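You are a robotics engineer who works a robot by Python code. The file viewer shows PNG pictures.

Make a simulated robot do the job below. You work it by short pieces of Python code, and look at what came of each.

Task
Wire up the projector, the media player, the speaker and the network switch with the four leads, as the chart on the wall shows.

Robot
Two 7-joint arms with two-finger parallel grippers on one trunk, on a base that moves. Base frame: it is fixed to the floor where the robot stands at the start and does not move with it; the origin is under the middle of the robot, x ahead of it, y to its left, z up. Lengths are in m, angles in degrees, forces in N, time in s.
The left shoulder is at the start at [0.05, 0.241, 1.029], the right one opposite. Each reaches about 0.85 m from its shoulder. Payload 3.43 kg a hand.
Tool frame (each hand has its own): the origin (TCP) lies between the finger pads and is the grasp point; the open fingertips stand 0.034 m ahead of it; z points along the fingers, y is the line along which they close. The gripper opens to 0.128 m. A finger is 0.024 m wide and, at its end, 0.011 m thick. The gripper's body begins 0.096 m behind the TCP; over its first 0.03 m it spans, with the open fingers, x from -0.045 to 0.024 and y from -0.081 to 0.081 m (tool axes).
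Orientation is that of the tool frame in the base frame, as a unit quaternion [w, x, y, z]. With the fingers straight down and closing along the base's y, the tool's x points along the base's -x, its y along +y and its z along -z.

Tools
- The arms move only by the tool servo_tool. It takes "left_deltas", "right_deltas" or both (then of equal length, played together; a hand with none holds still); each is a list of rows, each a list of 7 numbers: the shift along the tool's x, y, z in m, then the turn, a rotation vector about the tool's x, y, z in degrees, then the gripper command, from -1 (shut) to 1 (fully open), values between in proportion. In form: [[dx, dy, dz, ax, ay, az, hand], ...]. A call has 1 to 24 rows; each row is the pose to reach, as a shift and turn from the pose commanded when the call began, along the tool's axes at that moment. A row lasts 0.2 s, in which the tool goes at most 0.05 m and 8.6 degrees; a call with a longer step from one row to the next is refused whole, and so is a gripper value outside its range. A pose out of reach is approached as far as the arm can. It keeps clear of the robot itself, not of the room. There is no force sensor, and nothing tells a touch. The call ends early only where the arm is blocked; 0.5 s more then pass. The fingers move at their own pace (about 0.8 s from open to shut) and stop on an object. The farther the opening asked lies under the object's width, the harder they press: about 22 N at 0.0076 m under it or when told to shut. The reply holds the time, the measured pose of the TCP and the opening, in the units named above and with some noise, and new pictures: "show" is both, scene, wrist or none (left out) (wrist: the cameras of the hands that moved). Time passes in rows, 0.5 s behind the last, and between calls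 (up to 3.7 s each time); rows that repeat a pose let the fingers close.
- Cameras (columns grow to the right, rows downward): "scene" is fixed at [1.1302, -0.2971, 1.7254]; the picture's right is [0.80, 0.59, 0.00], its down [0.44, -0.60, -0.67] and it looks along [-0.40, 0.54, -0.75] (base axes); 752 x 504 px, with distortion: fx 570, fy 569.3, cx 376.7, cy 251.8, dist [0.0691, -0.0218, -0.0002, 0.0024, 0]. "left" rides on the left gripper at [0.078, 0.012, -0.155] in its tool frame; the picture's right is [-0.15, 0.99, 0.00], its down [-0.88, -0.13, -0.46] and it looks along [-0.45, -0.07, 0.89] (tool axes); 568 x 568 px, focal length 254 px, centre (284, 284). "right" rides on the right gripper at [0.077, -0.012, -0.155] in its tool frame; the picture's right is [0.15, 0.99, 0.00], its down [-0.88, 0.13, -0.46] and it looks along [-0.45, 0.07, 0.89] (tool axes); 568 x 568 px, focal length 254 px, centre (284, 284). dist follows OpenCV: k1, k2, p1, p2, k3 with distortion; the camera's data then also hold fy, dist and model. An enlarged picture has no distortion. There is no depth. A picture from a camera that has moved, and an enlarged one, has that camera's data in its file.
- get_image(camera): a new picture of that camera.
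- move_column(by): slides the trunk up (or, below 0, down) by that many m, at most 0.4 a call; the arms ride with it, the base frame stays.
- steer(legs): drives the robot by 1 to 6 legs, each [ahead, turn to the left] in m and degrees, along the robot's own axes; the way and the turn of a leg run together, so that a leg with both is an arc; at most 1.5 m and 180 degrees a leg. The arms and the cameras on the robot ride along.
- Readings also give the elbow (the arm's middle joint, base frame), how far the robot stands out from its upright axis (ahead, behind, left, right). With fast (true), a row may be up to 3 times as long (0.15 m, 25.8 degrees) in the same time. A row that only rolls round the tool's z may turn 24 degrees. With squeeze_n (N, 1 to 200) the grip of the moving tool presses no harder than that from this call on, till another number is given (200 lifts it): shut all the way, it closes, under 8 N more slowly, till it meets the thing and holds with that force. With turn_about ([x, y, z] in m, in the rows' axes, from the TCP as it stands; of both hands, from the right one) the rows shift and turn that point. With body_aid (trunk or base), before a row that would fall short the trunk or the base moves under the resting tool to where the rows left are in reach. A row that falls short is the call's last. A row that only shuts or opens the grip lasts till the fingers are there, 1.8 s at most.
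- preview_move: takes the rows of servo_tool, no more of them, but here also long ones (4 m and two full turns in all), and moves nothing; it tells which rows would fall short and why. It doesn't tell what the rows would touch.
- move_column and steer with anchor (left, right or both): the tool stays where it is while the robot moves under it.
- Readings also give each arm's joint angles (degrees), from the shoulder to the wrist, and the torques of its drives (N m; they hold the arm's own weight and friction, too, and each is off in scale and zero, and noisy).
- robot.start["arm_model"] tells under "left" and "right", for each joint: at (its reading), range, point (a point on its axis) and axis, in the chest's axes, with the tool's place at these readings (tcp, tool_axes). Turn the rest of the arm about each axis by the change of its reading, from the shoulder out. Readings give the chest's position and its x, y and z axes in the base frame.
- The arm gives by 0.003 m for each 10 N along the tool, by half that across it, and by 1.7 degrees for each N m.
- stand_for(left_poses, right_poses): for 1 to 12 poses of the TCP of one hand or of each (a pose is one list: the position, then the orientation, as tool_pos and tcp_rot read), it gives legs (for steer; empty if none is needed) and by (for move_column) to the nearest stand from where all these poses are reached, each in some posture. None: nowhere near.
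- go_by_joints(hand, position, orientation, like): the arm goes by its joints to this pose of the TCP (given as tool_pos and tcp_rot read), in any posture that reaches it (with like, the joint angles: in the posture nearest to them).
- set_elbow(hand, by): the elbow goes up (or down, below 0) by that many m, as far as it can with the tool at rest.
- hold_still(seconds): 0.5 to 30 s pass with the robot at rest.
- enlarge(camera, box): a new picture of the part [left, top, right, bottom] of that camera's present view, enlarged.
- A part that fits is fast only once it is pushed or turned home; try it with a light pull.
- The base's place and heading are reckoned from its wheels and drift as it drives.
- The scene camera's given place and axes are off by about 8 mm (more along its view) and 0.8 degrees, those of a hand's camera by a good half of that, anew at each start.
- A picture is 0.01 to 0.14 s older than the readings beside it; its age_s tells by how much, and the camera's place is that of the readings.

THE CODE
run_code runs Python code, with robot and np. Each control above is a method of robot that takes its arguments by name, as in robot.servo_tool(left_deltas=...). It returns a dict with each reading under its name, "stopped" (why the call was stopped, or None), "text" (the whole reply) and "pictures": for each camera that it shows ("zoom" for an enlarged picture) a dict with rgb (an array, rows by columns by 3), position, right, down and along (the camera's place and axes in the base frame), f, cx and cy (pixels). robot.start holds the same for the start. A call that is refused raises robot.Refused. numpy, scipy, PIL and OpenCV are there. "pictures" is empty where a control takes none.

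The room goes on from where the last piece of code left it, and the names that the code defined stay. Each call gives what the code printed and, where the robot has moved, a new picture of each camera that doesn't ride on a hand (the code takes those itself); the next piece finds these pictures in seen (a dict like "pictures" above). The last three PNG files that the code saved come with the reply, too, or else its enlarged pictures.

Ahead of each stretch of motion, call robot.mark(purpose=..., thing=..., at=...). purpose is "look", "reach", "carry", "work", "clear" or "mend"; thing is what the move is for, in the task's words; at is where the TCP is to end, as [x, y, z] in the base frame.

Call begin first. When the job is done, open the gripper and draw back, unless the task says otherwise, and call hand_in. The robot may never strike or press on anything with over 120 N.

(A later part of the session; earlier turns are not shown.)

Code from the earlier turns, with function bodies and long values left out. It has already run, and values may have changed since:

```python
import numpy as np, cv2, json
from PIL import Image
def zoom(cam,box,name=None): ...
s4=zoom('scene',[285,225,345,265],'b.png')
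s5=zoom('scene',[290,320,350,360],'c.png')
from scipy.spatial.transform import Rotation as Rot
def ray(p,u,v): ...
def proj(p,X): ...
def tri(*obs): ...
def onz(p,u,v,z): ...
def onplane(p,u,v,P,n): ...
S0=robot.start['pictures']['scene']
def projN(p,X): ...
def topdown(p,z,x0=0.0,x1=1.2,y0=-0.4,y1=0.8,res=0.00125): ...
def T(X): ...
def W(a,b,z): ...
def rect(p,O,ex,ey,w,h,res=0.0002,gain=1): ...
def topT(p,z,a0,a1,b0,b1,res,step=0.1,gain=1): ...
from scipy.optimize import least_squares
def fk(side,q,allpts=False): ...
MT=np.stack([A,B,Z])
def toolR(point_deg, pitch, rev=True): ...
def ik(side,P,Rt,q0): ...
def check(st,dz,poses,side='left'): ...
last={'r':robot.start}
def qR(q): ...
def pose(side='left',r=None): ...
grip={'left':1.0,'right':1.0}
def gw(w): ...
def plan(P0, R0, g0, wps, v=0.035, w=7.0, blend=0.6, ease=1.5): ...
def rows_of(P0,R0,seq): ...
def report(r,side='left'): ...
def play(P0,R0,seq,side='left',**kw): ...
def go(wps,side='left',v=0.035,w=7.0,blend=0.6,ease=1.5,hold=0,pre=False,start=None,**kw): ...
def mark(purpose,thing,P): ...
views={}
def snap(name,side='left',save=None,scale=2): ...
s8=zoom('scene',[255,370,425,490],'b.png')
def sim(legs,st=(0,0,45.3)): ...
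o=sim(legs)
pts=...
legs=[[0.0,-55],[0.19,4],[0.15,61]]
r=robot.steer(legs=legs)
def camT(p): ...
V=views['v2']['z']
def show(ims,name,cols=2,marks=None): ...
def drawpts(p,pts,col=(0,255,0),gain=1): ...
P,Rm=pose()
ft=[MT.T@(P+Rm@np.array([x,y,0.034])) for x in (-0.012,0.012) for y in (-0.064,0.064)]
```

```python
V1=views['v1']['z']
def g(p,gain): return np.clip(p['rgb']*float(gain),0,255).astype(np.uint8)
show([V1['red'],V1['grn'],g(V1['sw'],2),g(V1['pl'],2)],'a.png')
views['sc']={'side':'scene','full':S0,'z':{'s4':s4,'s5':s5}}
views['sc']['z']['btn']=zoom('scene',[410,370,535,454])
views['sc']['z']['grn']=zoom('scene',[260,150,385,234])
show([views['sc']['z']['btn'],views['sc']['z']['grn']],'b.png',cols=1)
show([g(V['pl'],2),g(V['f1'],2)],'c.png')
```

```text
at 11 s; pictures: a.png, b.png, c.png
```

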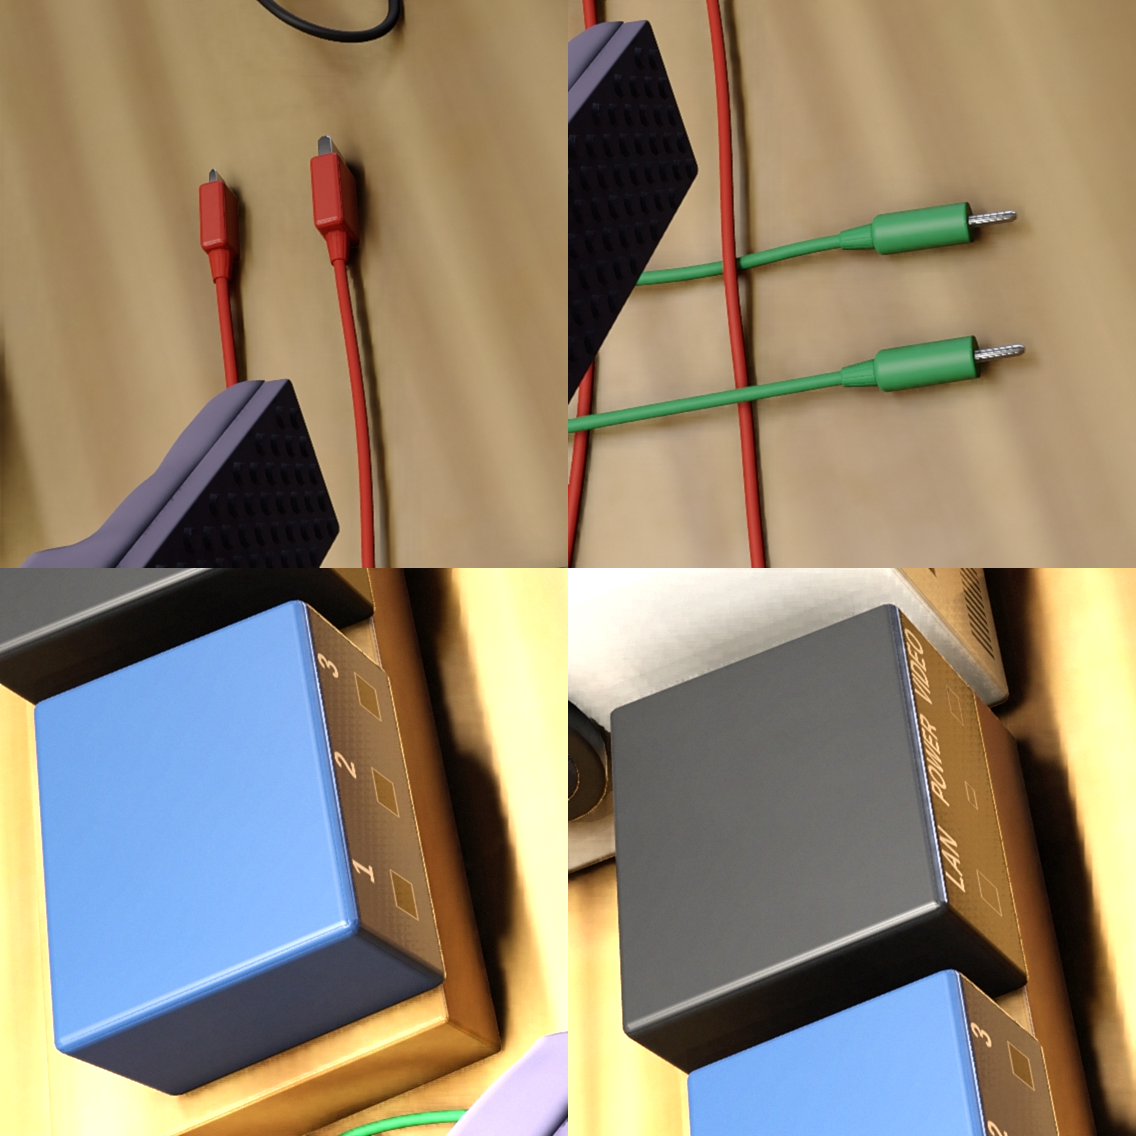

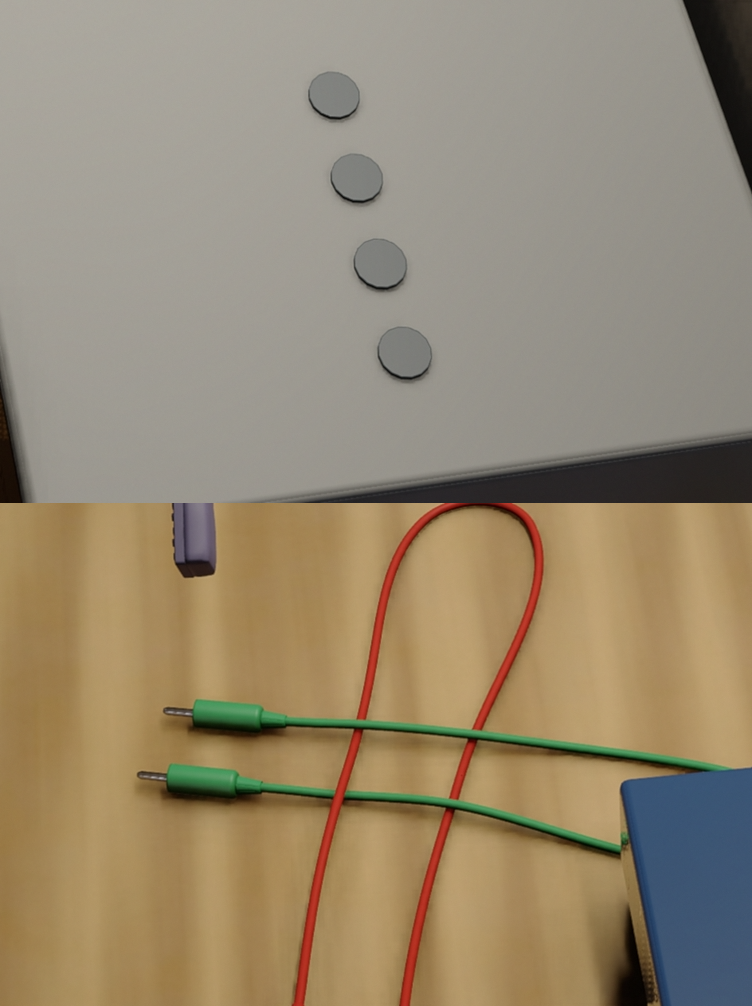

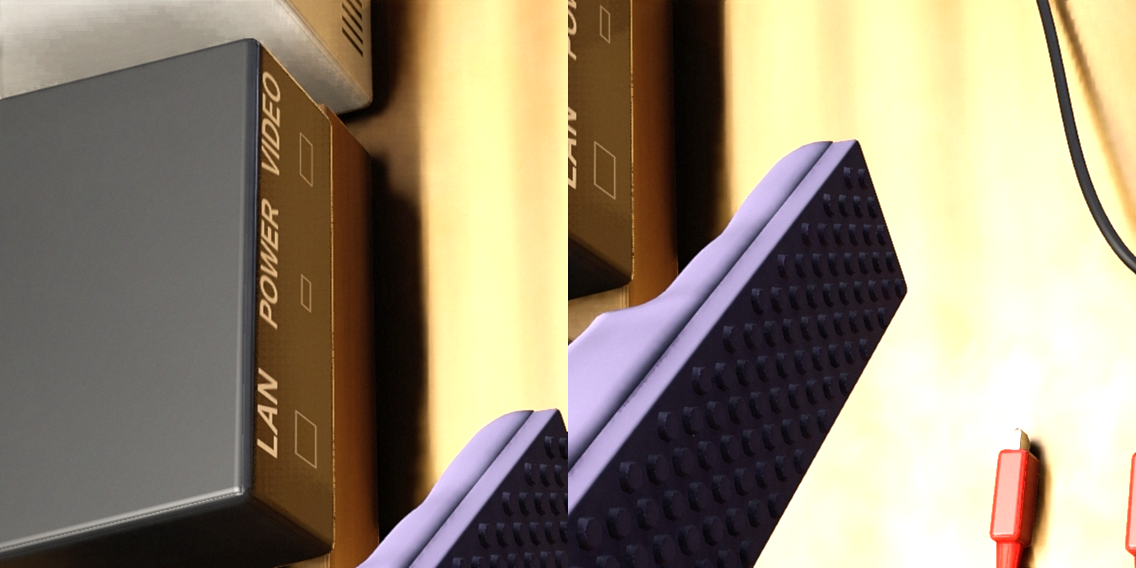

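```python
OBS=[]
def ob(view,key,**pts):
    for n,uv in pts.items(): OBS.append((view,key,n,np.array(uv,float)))
ob('v0','red',rA=(347,148),rC=(420,295));ob('v0','blk',k1=(247,213),k2=(374,262));ob('v0','sw',S1=(203,224));ob('v0','lan',LAN=(304,309))
ob('v0','grn',g1t=(103,207),g2t=(287,60),g1=(186,452),g2=(364,322))
ob('v1','red',rA=(339,262),rC=(221,280));ob('v1','grn',g1t=(449,214),g2t=(457,349),g1=(272,240),g2=(274,377))
ob('v1','sw',S1=(404,327),S2=(385,224),S3=(368,128));ob('v1','pl',LAN=(421,324),POW=(403,231),VID=(388,138))
ob('v1','proj',V1=(274,414),V2=(261,339),USB=(247,265),AV=(235,196));ob('v1','yel',yR=(268,157),yL=(272,228),k1=(483,392),k2=(374,449))
ob('v2','red',rC=(199,340),rA=(339,355));ob('v2','blk',yR=(204,80),yL=(196,157),k2=(257,429),k1=(368,387))
ob('v2','btn',B4=(182,162),B3=(175,206),B2=(168,251),B1=(160,299));ob('v2','pf',V1=(247,365),V2=(247,252),USB=(246,147),AV=(247,52))
ob('v2','pl',LAN=(306,439),POW=(306,294),VID=(306,159))
ob('sc','s4',rA=(311,112),rC=(527,150));ob('sc','s5',k1=(231,175),k2=(480,107))
ob('sc','btn',B1=(334,94),B2=(357,177),B3=(380,263),B4=(405,352));ob('sc','grn',g2t=(163,208),g1t=(137,272),g2=(287,218),g1=(262,284))
C0=np.array([0.0782,0.0116,-0.156]);RC0=Rot.from_matrix(np.array([[-0.146,0.9893,0],[-0.8808,-0.130,-0.4553],[-0.4505,-0.0665,0.8903]]).T).as_matrix()
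def toolmeas(v):
    P,Rm=pose('left',v['r']);c,Rc=camT(v['full']);R2=Rot.from_matrix(Rc@RC0.T).as_matrix();P2=c-R2@C0
    return (P+P2)/2,Rot.from_matrix(np.array([Rm,R2])).mean().as_matrix()
def rv(x): return Rot.from_rotvec(x).as_matrix()
def pj(p,c,Rc,X):
    d=(np.asarray(X)-c)@Rc
    return np.stack([p['cx']+p['f']*d[...,0]/d[...,2],p['cy']+p['f']*d[...,1]/d[...,2]],-1)
def ry(p,c,Rc,u,v):
    d=Rc@np.array([(u-p['cx'])/p['f'],(v-p['cy'])/p['f'],1]);return c,d/np.linalg.norm(d)
FING=[('f1',(289,140),(0.012,-0.0645,0.034)),('f1',(339,290),(-0.012,-0.0645,0.034)),('f2',(184,145),(0.012,0.0645,0.034)),('f2',(188,312),(-0.012,0.0645,0.034))]
PT={};CAL={}
def BA(verbose=True):
    vs=sorted({o[0] for o in OBS}-{'sc'});names=sorted({o[2] for o in OBS});names=[n for n in names if len({o[0] for o in OBS if o[2]==n})>1]
    tm={v:toolmeas(views[v]) for v in vs};sc=camT(S0)
    def unpack(x):
        c=C0+x[0:3];Rc=RC0@rv(x[3:6]);cams={'sc':(sc[0]+x[6:9],rv(x[9:12])@sc[1])};tools={}
        for i,v in enumerate(vs):
            d=x[18+6*i:24+6*i];P=tm[v][0]+d[:3];Rm=rv(d[3:])@tm[v][1]
            if v in('v0','v1'): Rz=rv([0,0,x[14]]);P=Rz@P+[x[12],x[13],0];Rm=Rz@Rm
            cams[v]=(P+Rm@c,Rm@Rc);tools[v]=(P,Rm)
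        return c,Rc,cams,tools,dict(zip(names,x[18+6*len(vs):].reshape(-1,3)))
    ob_=[o for o in OBS if o[2] in names]
    def f(x):
        c,Rc,cams,tools,pts=unpack(x);r=[]
        for v,k,n,uv in ob_: r+=list((pj(views[v]['z'][k],*cams[v],pts[n])-uv)/1.3)
        for k,uv,X in FING: r+=list((pj(views['v2']['z'][k],c,Rc,np.array(X)*[1+x[15],1+x[16],1]+[0,0,x[17]])-uv)/2)
        r+=list(x[0:3]/0.004)+list(x[3:6]/0.008)+list(x[6:9]/0.012)+list(x[9:12]/0.02)+list(x[12:15]/[0.02,0.02,0.03])+list(x[15:18]/[0.04,0.006,0.0005])
        for i in range(len(vs)): r+=list(x[18+6*i:24+6*i]/([0.0004]*3+[0.0012]*3))
        return np.array(r)
    x0=np.zeros(18+6*len(vs)+3*len(names));_,_,cams,_,_=unpack(x0)
    for j,n in enumerate(names):
        Am=np.zeros((3,3));b=np.zeros(3)
        for v,k,m,uv in ob_:
            if m==n: o,d=ry(views[v]['z'][k],*cams[v],*uv);M=np.eye(3)-np.outer(d,d);Am+=M;b+=M@o
        x0[18+6*len(vs)+3*j:][:3]=np.linalg.solve(Am,b)
    s=least_squares(f,x0,x_scale=0.001,loss='soft_l1',f_scale=1.5);c,Rc,cams,tools,pts=unpack(s.x);sd=np.sqrt(np.diag(np.linalg.inv(s.jac.T@s.jac)))
    CAL.update(c=c,Rc=Rc,cams=cams,tools=tools);PT.update(pts)
    print('cost',s.cost,len(s.fun)-len(s.x),'\ncam',s.x[:6],'+-',sd[:6],'\nscene',s.x[6:12],'drift',s.x[12:15],'fing',s.x[15:18])
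    if verbose:
        for i,(v,k,n,uv) in enumerate(ob_):
            e=s.fun[2*i:2*i+2]*1.3
            if np.abs(e).max()>2.2: print('  big',v,k,n,np.round(e,1))
        for j,n in enumerate(names): print(n,pts[n],sd[18+6*len(vs)+3*j:][:3])
        for i,v in enumerate(vs): print(v,s.x[18+6*i:24+6*i])
BA()
```

```text
cost 10.808580374910864 56 
cam [ 0.0012  0.0032  0.0004 -0.0039 -0.0003  0.0047] +- [0.0006 0.0004 0.0013 0.0017 0.0017 0.002 ] 
scene [-0.0093  0.0145 -0.0005 -0.005   0.0066  0.0064] drift [-0.0011 -0.0078  0.016 ] fing [-0.0203  0.0049 -0.0001]
AV [0.5763 0.7059 0.8273] [0.006  0.0026 0.0035]
B1 [0.5537 0.8118 0.8794] [0.0024 0.0019 0.0019]
B2 [0.5789 0.8118 0.8795] [0.0025 0.002  0.0019]
B3 [0.6039 0.8118 0.8795] [0.0026 0.002  0.0019]
B4 [0.6289 0.812  0.8795] [0.0027 0.002  0.002 ]
LAN [0.2274 0.7046 0.828 ] [0.0012 0.0012 0.0017]
POW [0.2801 0.7071 0.8243] [0.0019 0.0015 0.0022]
S1 [0.0674 0.7042 0.8272] [0.001  0.0011 0.0015]
USB [0.5269 0.7072 0.8255] [0.005  0.0024 0.0032]
V1 [0.4151 0.7043 0.8294] [0.0033 0.0019 0.0027]
V2 [0.4733 0.7068 0.8253] [0.0041 0.0021 0.003 ]
VID [0.3299 0.7063 0.8254] [0.0023 0.0017 0.0024]
g1 [-0.0446  0.569   0.785 ] [0.001  0.001  0.0016]
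g1t [-0.0598  0.5187  0.7857] [0.001  0.001  0.0016]
g2 [-0.0837  0.581   0.7848] [0.001  0.001  0.0016]
g2t [-0.0981  0.5305  0.7854] [0.0011 0.001  0.0016]
k1 [0.3563 0.5578 0.7906] [0.0015 0.001  0.0019]
k2 [0.3492 0.5972 0.7908] [0.0014 0.001  0.0019]
rA [0.083  0.5762 0.7882] [0.0009 0.0008 0.0016]
rC [0.096  0.6145 0.7861] [0.0009 0.0009 0.0016]
yL [0.4897 0.61   0.7845] [0.0041 0.0015 0.0031]
yR [0.5278 0.6034 0.7858] [0.0047 0.0016 0.0033]
v0 [-0.     -0.0004 -0.     -0.0003 -0.0001  0.0011]
v1 [ 0.      0.0004  0.0001  0.0008 -0.0001  0.    ]
v2 [ 0.     -0.     -0.     -0.0002  0.0001 -0.0002]
at 11 s; pictures: none, as the robot has not moved
```

```python
def cam(vn):
    if vn in CAL['cams']: return CAL['cams'][vn]
    if views[vn]['side']=='scene': return CAL['cams']['sc']
    P,Rm=toolmeas(views[vn]);return P+Rm@CAL['c'],Rm@CAL['Rc']
def pic(vn,k): return views[vn]['full'] if k is None else views[vn]['z'][k]
def Tri(*obs):
    Am=np.zeros((3,3));b=np.zeros(3);rs=[]
    for vn,k,u,v in obs:
        o,d=ry(pic(vn,k),*cam(vn),u,v);M=np.eye(3)-np.outer(d,d);Am+=M;b+=M@o;rs.append((o,M))
    X=np.linalg.solve(Am,b);return X,[round(float(np.linalg.norm(M@(X-o))),4) for o,M in rs]
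def Onz(vn,k,u,v,z):
    o,d=ry(pic(vn,k),*cam(vn),u,v);return o+d*(z-o[2])/d[2]
def Onb(vn,k,u,v,b):
    o,d=ry(pic(vn,k),*cam(vn),u,v);return o+d*(b-o[1])/d[1]
def Pj(vn,k,X): return pj(pic(vn,k),*cam(vn),X)
def zat(vn,key,X,size=95):
    u,v=Pj(vn,None,X);u=int(np.clip(u-size/2,0,568-size));v=int(np.clip(v-size/2,0,568-size))
    views[vn]['z'][key]=zoom(views[vn]['side'],[u,v,u+size,v+size]);return views[vn]['z'][key]
views['sc']['z']['spk']=s8
V['st']=zoom('left',[110,0,220,110])
show([g(V['st'],2)],'a.png',cols=1)
print(Tri(('v2',None,115,33),('sc','spk',598,47)),Tri(('v2',None,207,12),('sc','spk',124,80)))
for uv in [(176,143),(239,130),(283,58),(230,71),(385,345)]: print(Onz('v2',None,*uv,0.779))
for uv in [(124,80),(598,47),(111,461),(637,417)]: print(Onz('sc','spk',*uv,0.998))
```

```text
(array([0.5927, 0.6815, 0.9924]), [0.0019, 0.0019]) (array([0.5817, 0.5224, 0.9918]), [0.0021, 0.0021])
[0.6013 0.6845 0.779 ]
[0.5914 0.5255 0.779 ]
[0.84   0.3658 0.779 ]
[0.8429 0.519  0.779 ]
[0.0291 0.3669 0.779 ]
[0.5851 0.5252 0.998 ]
[0.5951 0.6828 0.998 ]
[0.7107 0.5181 0.998 ]
[0.7196 0.675  0.998 ]
at 11 s; pictures: a.png
```

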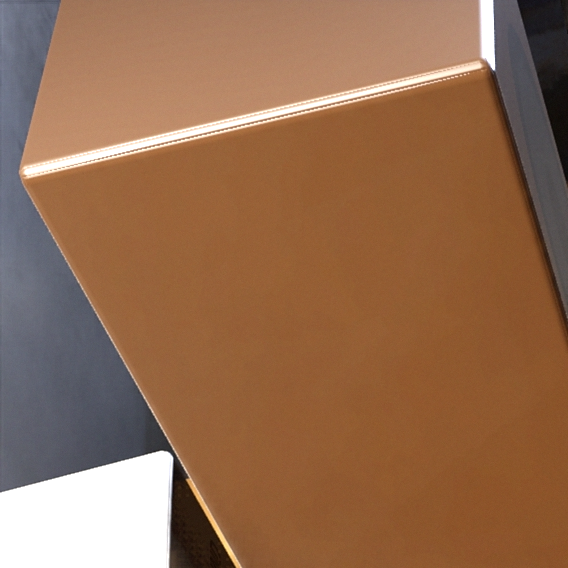

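```python
ZT=0.779
wp=[([0.42,0.603,0.885],toolR(-3.6,45),gw(0.10))]
mark('reach','speaker',[0.545,0.605,0.84])
go(wp)
snap('v3',save='a.png')
for k,X in (('yel',[0.515,0.63,0.787]),('pf',[0.50,0.705,0.826]),('pf2',[0.60,0.705,0.826]),('btn',[0.59,0.812,0.88]),('blk',[0.37,0.58,0.79]),('tab',[0.84,0.4,0.779])): zat('v3',k,X)
V=views['v3']['z'];show([V['yel'],g(V['pf'],1.5),g(V['pf2'],2),V['btn'],V['blk'],V['tab']],'b.png',cols=3)
```

```text
t 13.7 stopped None P [0.4218 0.6026 0.8849] z [ 0.7046 -0.0485 -0.708 ] y [-0.0654 -0.9979  0.0033] w 0.1001 q [100.5, 64.9, -99.2, 100.1, -61.3, 50.4, -35.2] elbow [-0.0157  0.4805  1.053 ]
at 14 s; pictures: scene, a.png, b.png
```

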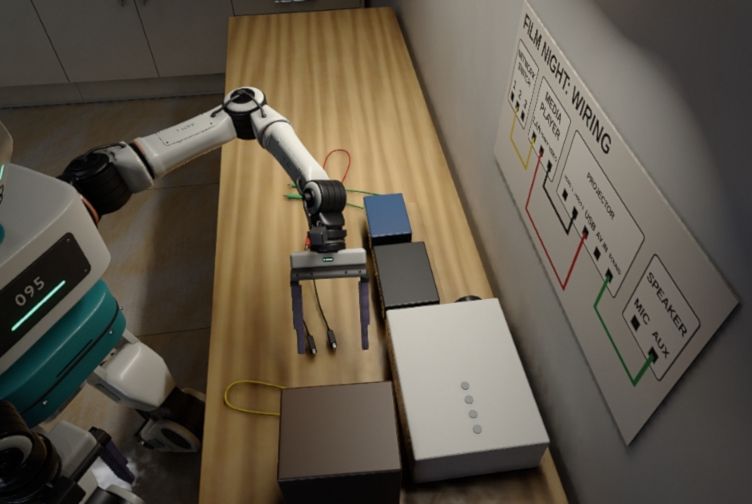

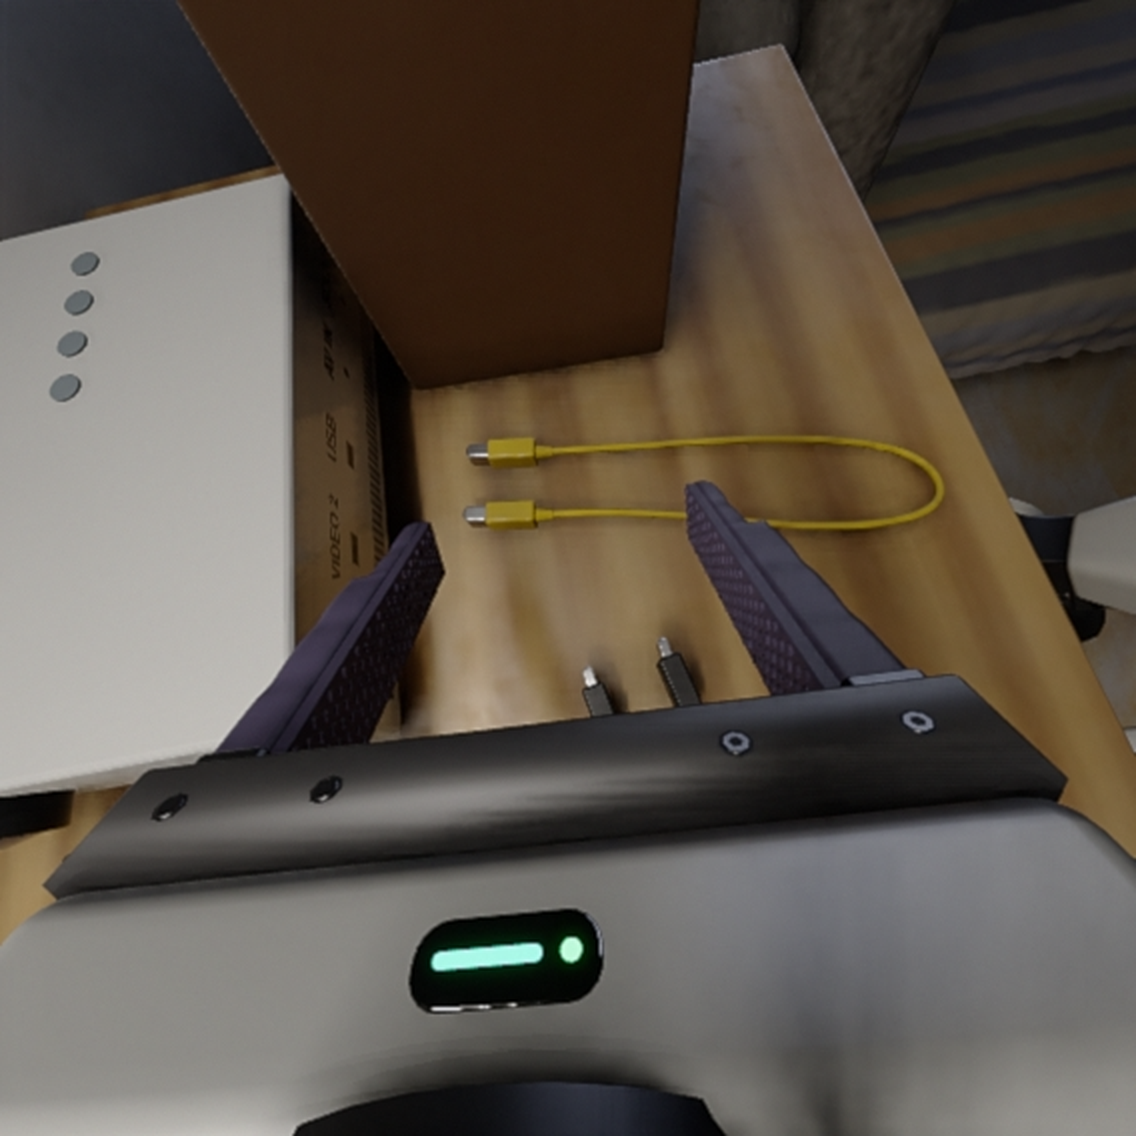

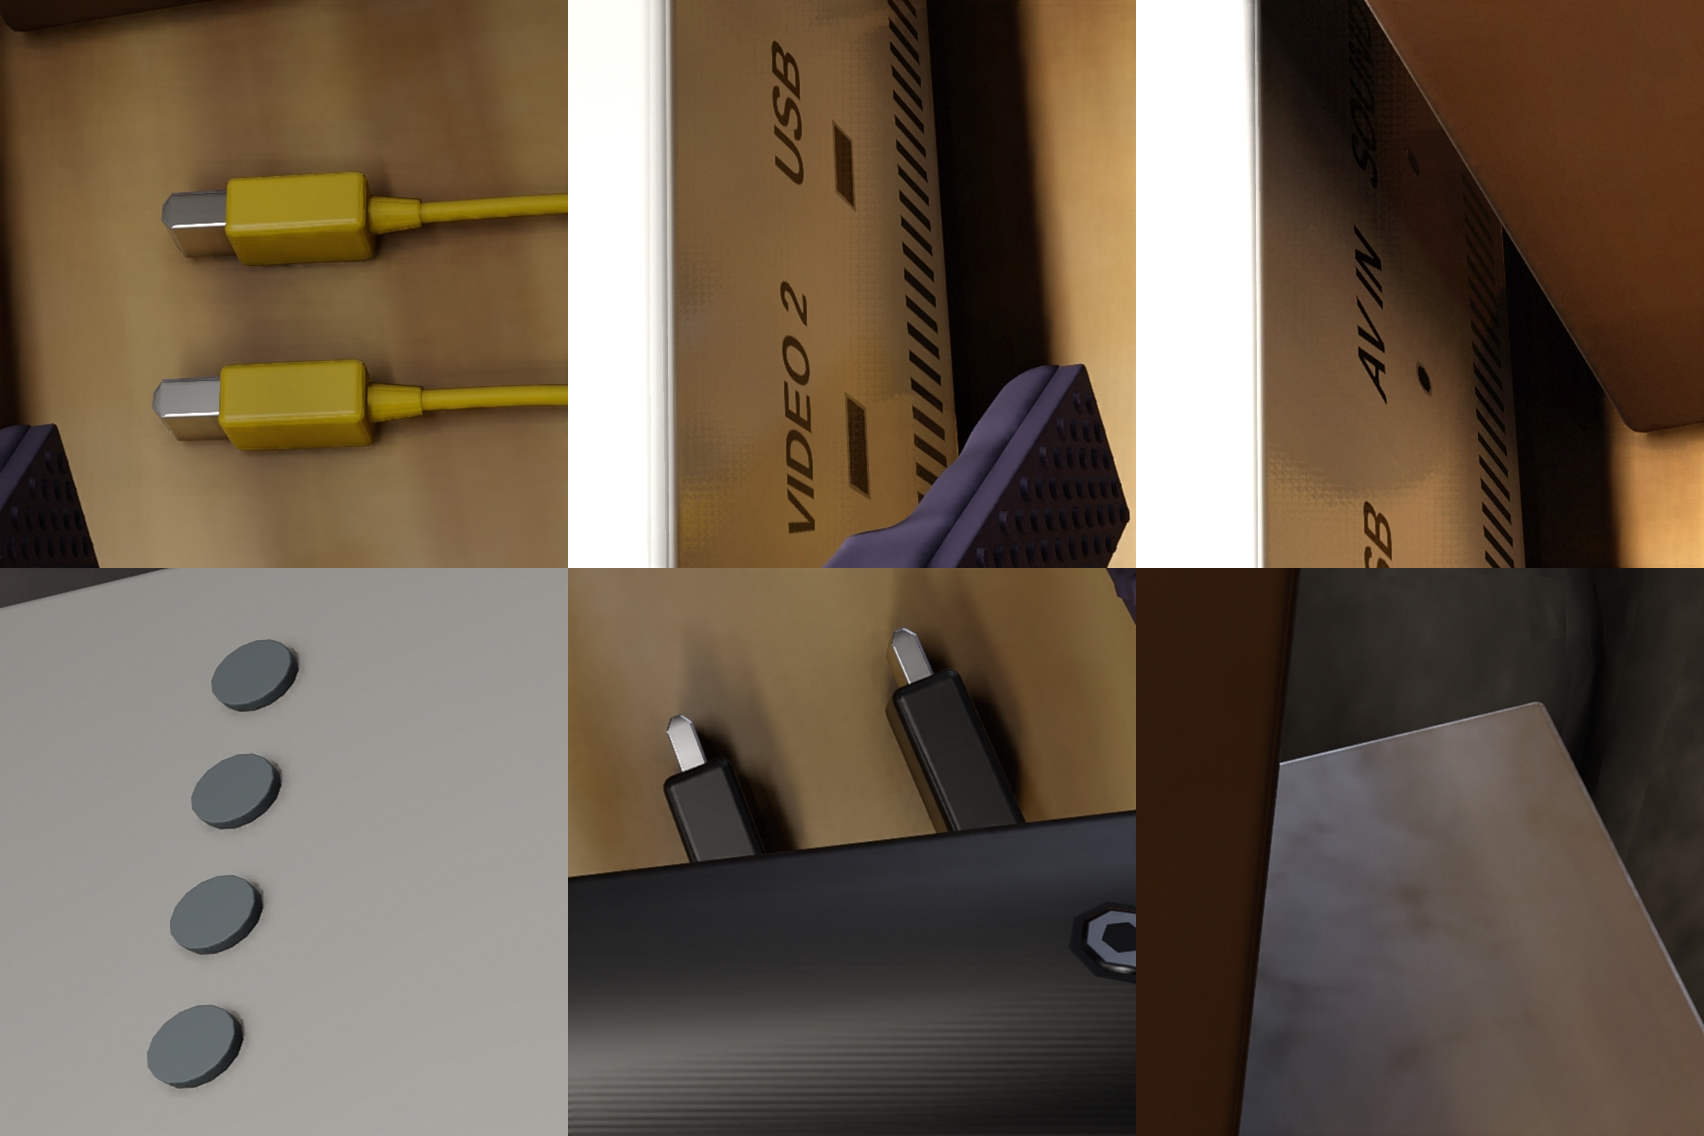

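```python
ob('v3','yel',yR=(420,212),yL=(422,400));ob('v3','pf',USB=(276,165),V2=(290,446));ob('v3','pf2',AV=(289,379),SND=(277,162))
ob('v3','btn',B4=(253,106),B3=(234,222),B2=(214,345),B1=(192,477));ob('v3','tab',TC=(405,134))
views['v1']['z']['spk2'];ob('v1','spk2',TC=(490,147))
BA()
print(Onb('v3','pf2',277,162,0.706))
for uv in [(208,193),(331,173)]: print(Onz('v3',None,*uv,0.779),Onz('v3',None,*uv,0.782))
```

```text
cost 12.962842457862248 75 
cam [ 0.0012  0.0029  0.0003 -0.0032  0.0007  0.0056] +- [0.0006 0.0004 0.0013 0.0016 0.0015 0.0018] 
scene [-0.0125  0.0139 -0.0013 -0.0069  0.0057  0.0044] drift [-0.0013 -0.008   0.0151] fing [-0.0204  0.005  -0.    ]
AV [0.5761 0.7043 0.8279] [0.0013 0.0008 0.0016]
B1 [0.5529 0.8098 0.8803] [0.0012 0.0011 0.0015]
B2 [0.578  0.8098 0.8802] [0.0012 0.0011 0.0015]
B3 [0.6028 0.8098 0.8802] [0.0013 0.0011 0.0015]
B4 [0.6279 0.8098 0.8802] [0.0014 0.0011 0.0015]
LAN [0.2272 0.7034 0.8289] [0.001  0.0009 0.0015]
POW [0.2794 0.7056 0.8256] [0.0016 0.0011 0.0019]
S1 [0.0677 0.7034 0.828 ] [0.0009 0.0009 0.0014]
TC [0.843  0.3666 0.7783] [0.0031 0.0014 0.0023]
USB [0.5234 0.7044 0.828 ] [0.001  0.0007 0.0015]
V1 [0.4136 0.7024 0.8309] [0.0026 0.0012 0.0022]
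V2 [0.4703 0.7044 0.8277] [0.0008 0.0006 0.0015]
VID [0.3291 0.7047 0.8267] [0.0019 0.0011 0.002 ]
g1 [-0.0444  0.5687  0.7858] [0.0009 0.0009 0.0015]
g1t [-0.0597  0.5186  0.7865] [0.001  0.0009 0.0015]
g2 [-0.0834  0.5807  0.7856] [0.001  0.001  0.0015]
g2t [-0.0978  0.5304  0.7862] [0.001  0.001  0.0015]
k1 [0.3555 0.5567 0.7918] [0.001  0.0005 0.0015]
k2 [0.3485 0.596  0.7919] [0.0009 0.0006 0.0015]
rA [0.083  0.5756 0.7891] [0.0008 0.0007 0.0014]
rC [0.0961 0.6138 0.787 ] [0.0008 0.0007 0.0014]
yL [0.4858 0.6079 0.7875] [0.0009 0.0005 0.0015]
yR [0.5254 0.6016 0.7878] [0.001  0.0005 0.0015]
v0 [-0.0001 -0.0004  0.     -0.0004 -0.0002  0.001 ]
v1 [ 0.0001  0.0004  0.0001  0.0016 -0.0001  0.0002]
v2 [ 0.     -0.0002 -0.0001 -0.0003  0.0002 -0.0007]
v3 [ 0.      0.0001 -0.0001 -0.0004 -0.0002  0.    ]
[0.6315 0.706  0.8253]
[0.5994 0.6821 0.779 ] [0.5968 0.6811 0.782 ]
[0.589  0.5206 0.779 ] [0.5866 0.5214 0.782 ]
at 14 s; pictures: none, as the robot has not moved
```

```python
Rs=toolR(-3.6,45)
mark('reach','speaker',[0.552,0.603,0.84])
P0,R0=pose()
seq=plan(P0,R0,grip['left'],[([0.50,0.606,0.85],Rs,None),([0.548,0.603,0.84],Rs,None)],v=0.03,ease=1.0)
seq=seq[:-1]+plan(seq[-2][0],Rs,grip['left'],[([0.548,0.603,0.84],Rs,None)],v=0.015,ease=0)+plan(np.array([0.548,0.603,0.84]),Rs,grip['left'],[([0.568,0.600,0.84],Rs,None)],v=0.005,ease=0)
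r=play(P0,R0,seq);print(r['left_joint torques'])
snap('v4',save='a.png');zoom('scene',[255,370,425,490],'b.png')
```

```text
t 16.3 stopped None P [0.5589 0.6034 0.8369] z [ 0.6921 -0.0393 -0.7207] y [-0.0594 -0.9982 -0.0026] w 0.1001 q [95.0, 40.2, -101.9, 84.2, -66.7, 40.8, -27.1] elbow [0.1148 0.5199 1.0473]
[13.9, -5.05, 13.14, 0.79, 1.32, -3.18, 0.32]
at 16 s; pictures: scene, a.png, b.png
```

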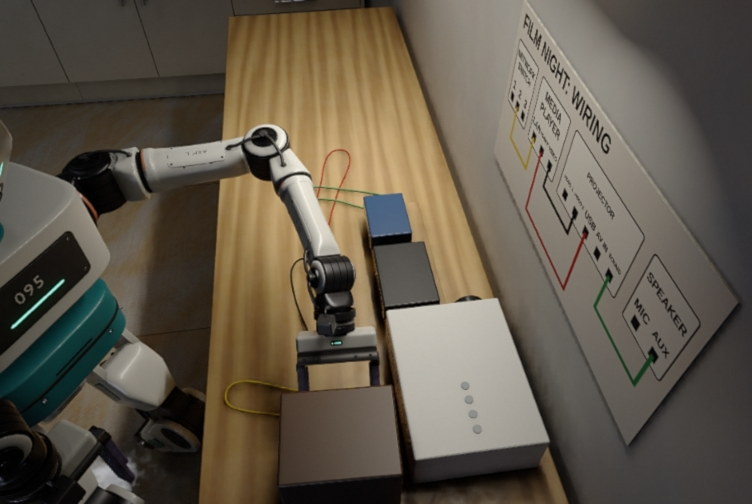

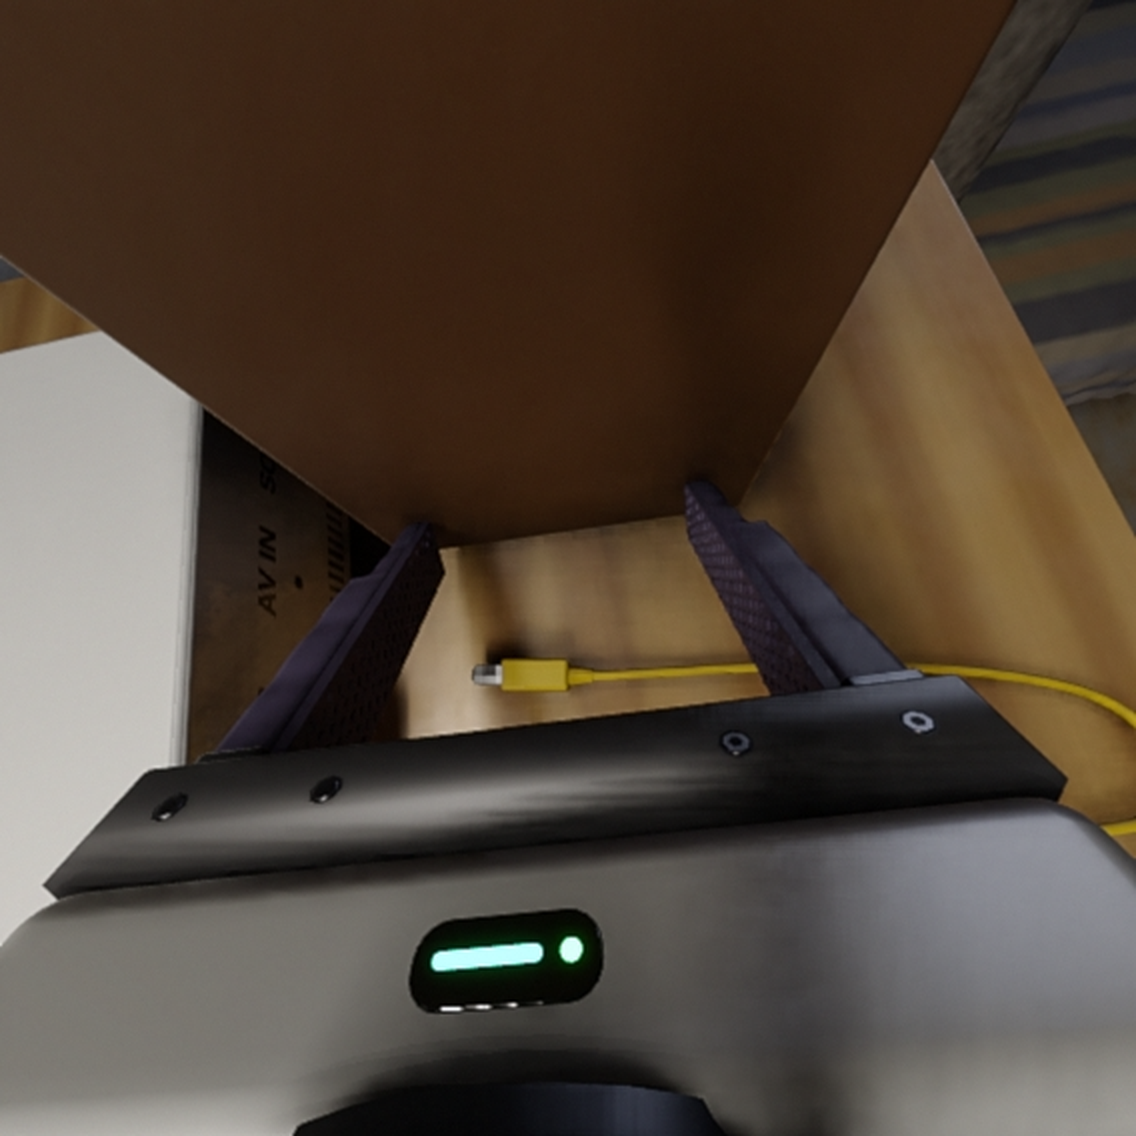

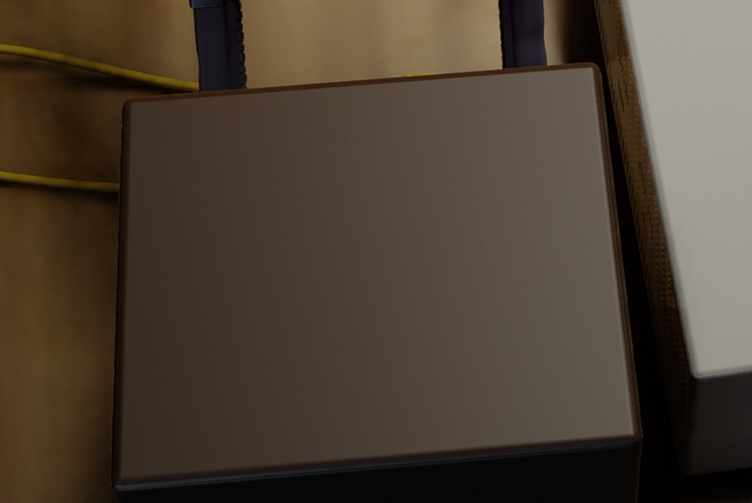

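```python
print(views['v3']['r']['left_joint torques'],r['left_joint torques'])
def jac(r,side='left',off=(0,0,0.034)):
    q=np.array(r[side+'_joint angles']);P,Rt=fk(side,q);X=P+Rt@np.array(off);J=[]
    Rc=MT@np.array(r['chest axes']).T
    for i in range(7):
        d=q.copy();d[i]+=0.1;P2,R2=fk(side,d);J.append(Rc@(P2+R2@np.array(off)-X)/np.radians(0.1))
    return np.array(J)
J=jac(r);print(J);print(np.linalg.lstsq(J,np.array(r['left_joint torques'])-views['v3']['r']['left_joint torques'],rcond=None)[:2])
views['sc']['z']['spk1']=zoom('scene',[255,370,425,490])
for uv0,uv1 in zip([(124,80),(598,47),(111,461),(637,417)],[(123,99),(598,64),(112,486),(641,441)]): print(Onz('sc','spk',*uv0,0.995),Onz('sc','spk1',*uv1,0.995)-Onz('sc','spk',*uv0,0.995))
z=zat('v4','sb',[0.597,0.6,0.78],size=140);z3=zat('v4','yel',[0.527,0.63,0.787]);show([g(z,2.5),z3],'a.png')
for uv in [(222,274),(342,258)]: print(Onz('v4',None,*uv,0.78))
```

```text
[9.73, 0.02, 8.61, -0.44, 0.43, -0.67, 0.18] [13.9, -5.05, 13.14, 0.79, 1.32, -3.18, 0.32]
[[ 0.1163  0.1836  0.5706]
 [-0.3738  0.4353  0.014 ]
 [ 0.2407 -0.0004  0.4959]
 [ 0.0695 -0.5009 -0.0338]
 [ 0.0488 -0.1601  0.056 ]
 [-0.1801 -0.1128 -0.1666]
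 [ 0.     -0.0001  0.    ]]
(array([11.5289, -1.2704,  4.5132]), array([0.6139]))
[0.5812 0.5237 0.995 ] [ 0.007  -0.0005  0.    ]
[0.5918 0.6817 0.995 ] [ 0.0063 -0.001   0.    ]
[0.7071 0.5163 0.995 ] [0.0074 0.0001 0.    ]
[0.7165 0.6737 0.995 ] [ 0.0073 -0.      0.    ]
[0.5983 0.6611 0.78  ]
[0.5904 0.5464 0.78  ]
at 16 s; pictures: a.png
```

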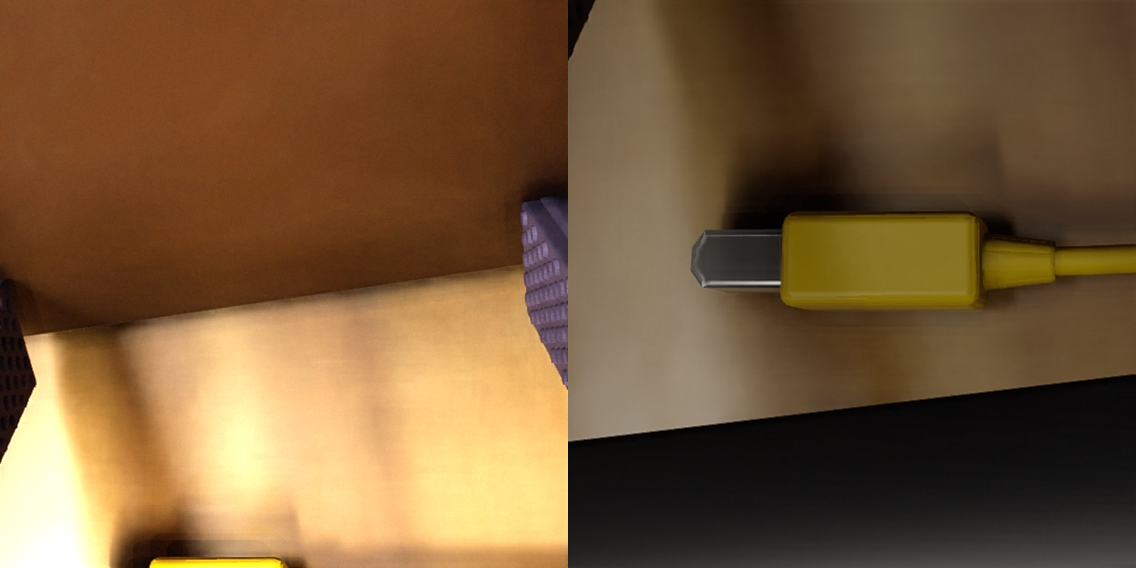

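```python
mark('work','speaker',[0.672,0.576,0.837])
r=go([([0.58,0.597,0.837],Rs,None),([0.672,0.576,0.837],Rs,None)],v=0.012,start=(np.array([0.568,0.600,0.84]),Rs))
print(r['left_joint torques'])
snap('v5',save='a.png');views['sc']['z']['spk2']=zoom('scene',[240,400,400,504],'b.png')
```

```text
t 18.9 stopped None P [0.6626 0.5797 0.8354] z [ 0.6943 -0.0298 -0.7191] y [-0.0458 -0.9989 -0.0028] w 0.1001 q [94.6, 21.7, -102.9, 69.3, -66.9, 38.9, -21.7] elbow [0.2088 0.5112 1.0483]
[14.39, -4.17, 12.83, 0.28, 1.14, -3.13, -0.18]
at 19 s; pictures: scene, a.png, b.png
```

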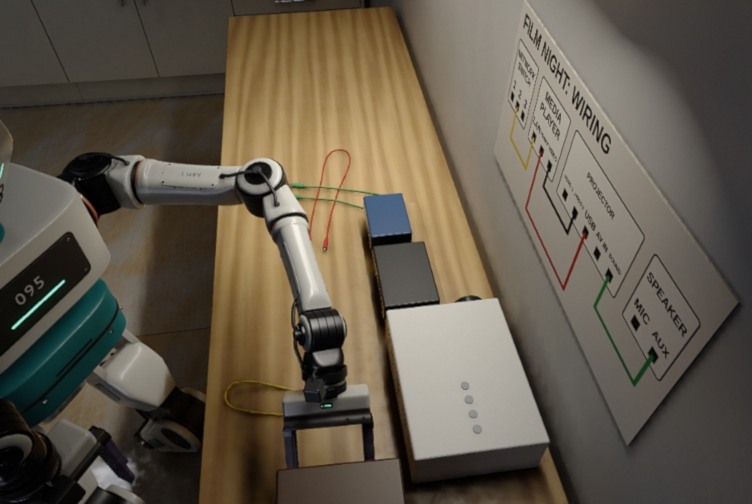

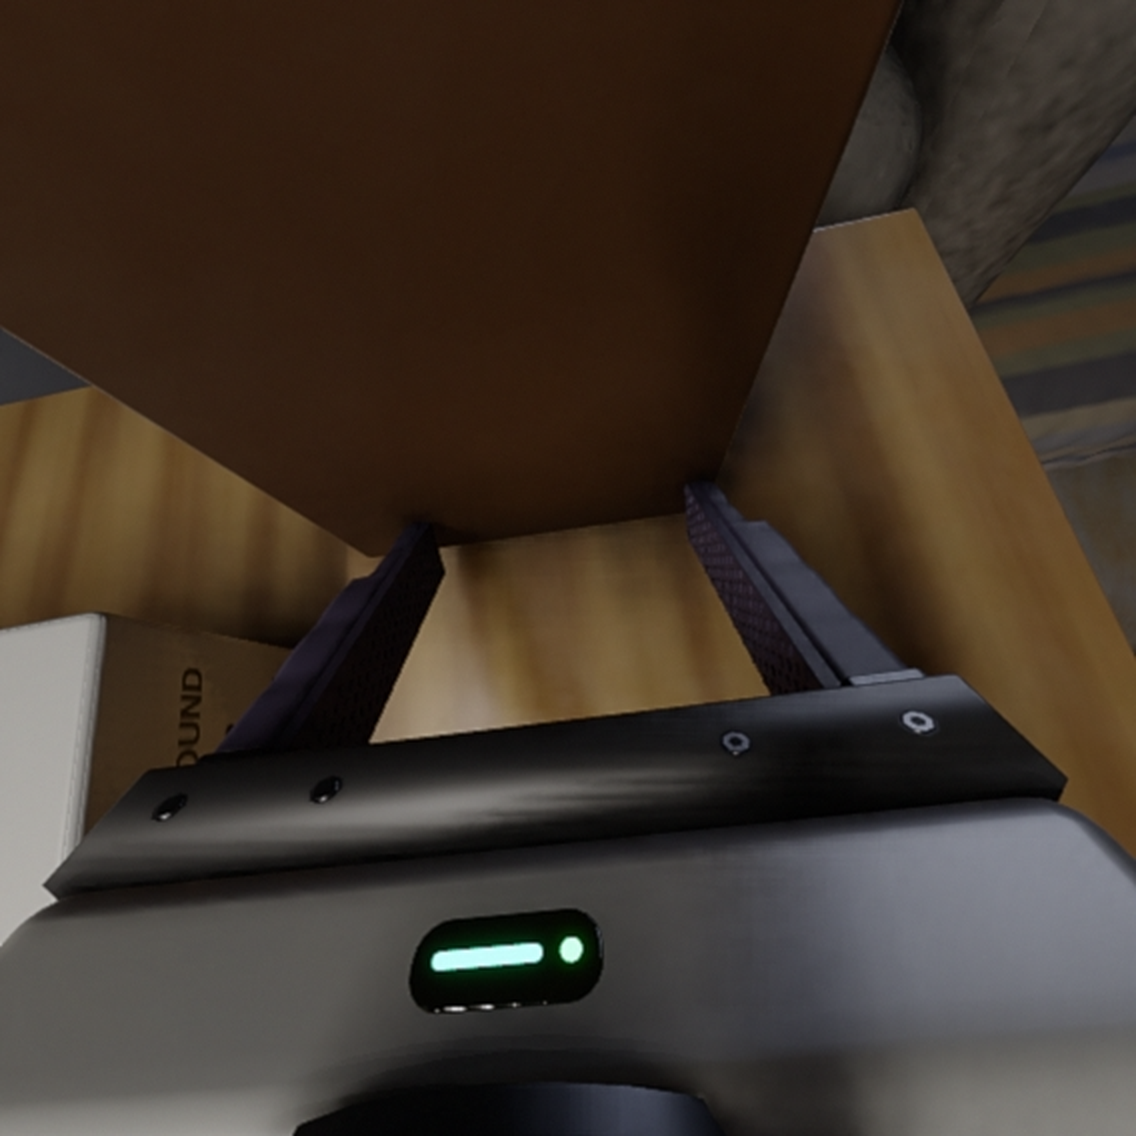

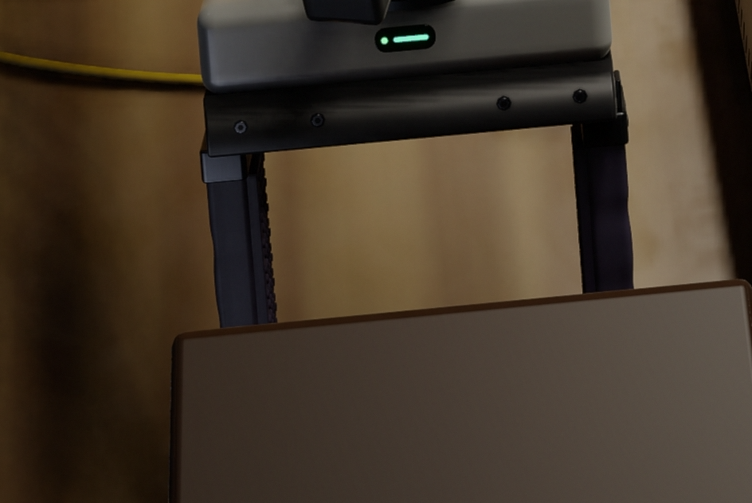

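```python
mark('reach','yellow lead',[0.472,0.575,0.85])
r=go([([0.62,0.58,0.85],Rs,None),([0.52,0.575,0.865],toolR(40,45),gw(0.06)),([0.474,0.578,0.85],toolR(71,45),gw(0.045))],start=(np.array([0.672,0.576,0.837]),Rs),v=0.03)
snap('v6',save='a.png')
for k,X in (('yel',[0.512,0.63,0.787]),('pf',[0.495,0.705,0.826]),('pf1',[0.42,0.705,0.826]),('pf2',[0.60,0.705,0.826]),('btn',[0.59,0.812,0.88]),('blk',[0.37,0.58,0.79]),('vid',[0.305,0.705,0.826]),('lan',[0.24,0.705,0.826]),('ft',pose()[0]+pose()[1][:,2]*0.034)): zat('v6',k,X)
V=views['v6']['z'];show([V['yel'],g(V['pf'],1.5),g(V['pf1'],1.5),g(V['pf2'],2),V['blk'],g(V['vid'],2)],'b.png',cols=3)
```

```text
t 22.6 stopped None P [0.4727 0.5776 0.8485] z [ 0.2308  0.6747 -0.7011] y [ 0.9466 -0.3223  0.0014] w 0.0492 q [112.3, 31.2, -117.6, 117.4, -126.2, 76.8, 108.2] elbow [0.1502 0.5071 1.1251]
at 23 s; pictures: scene, a.png, b.png
```

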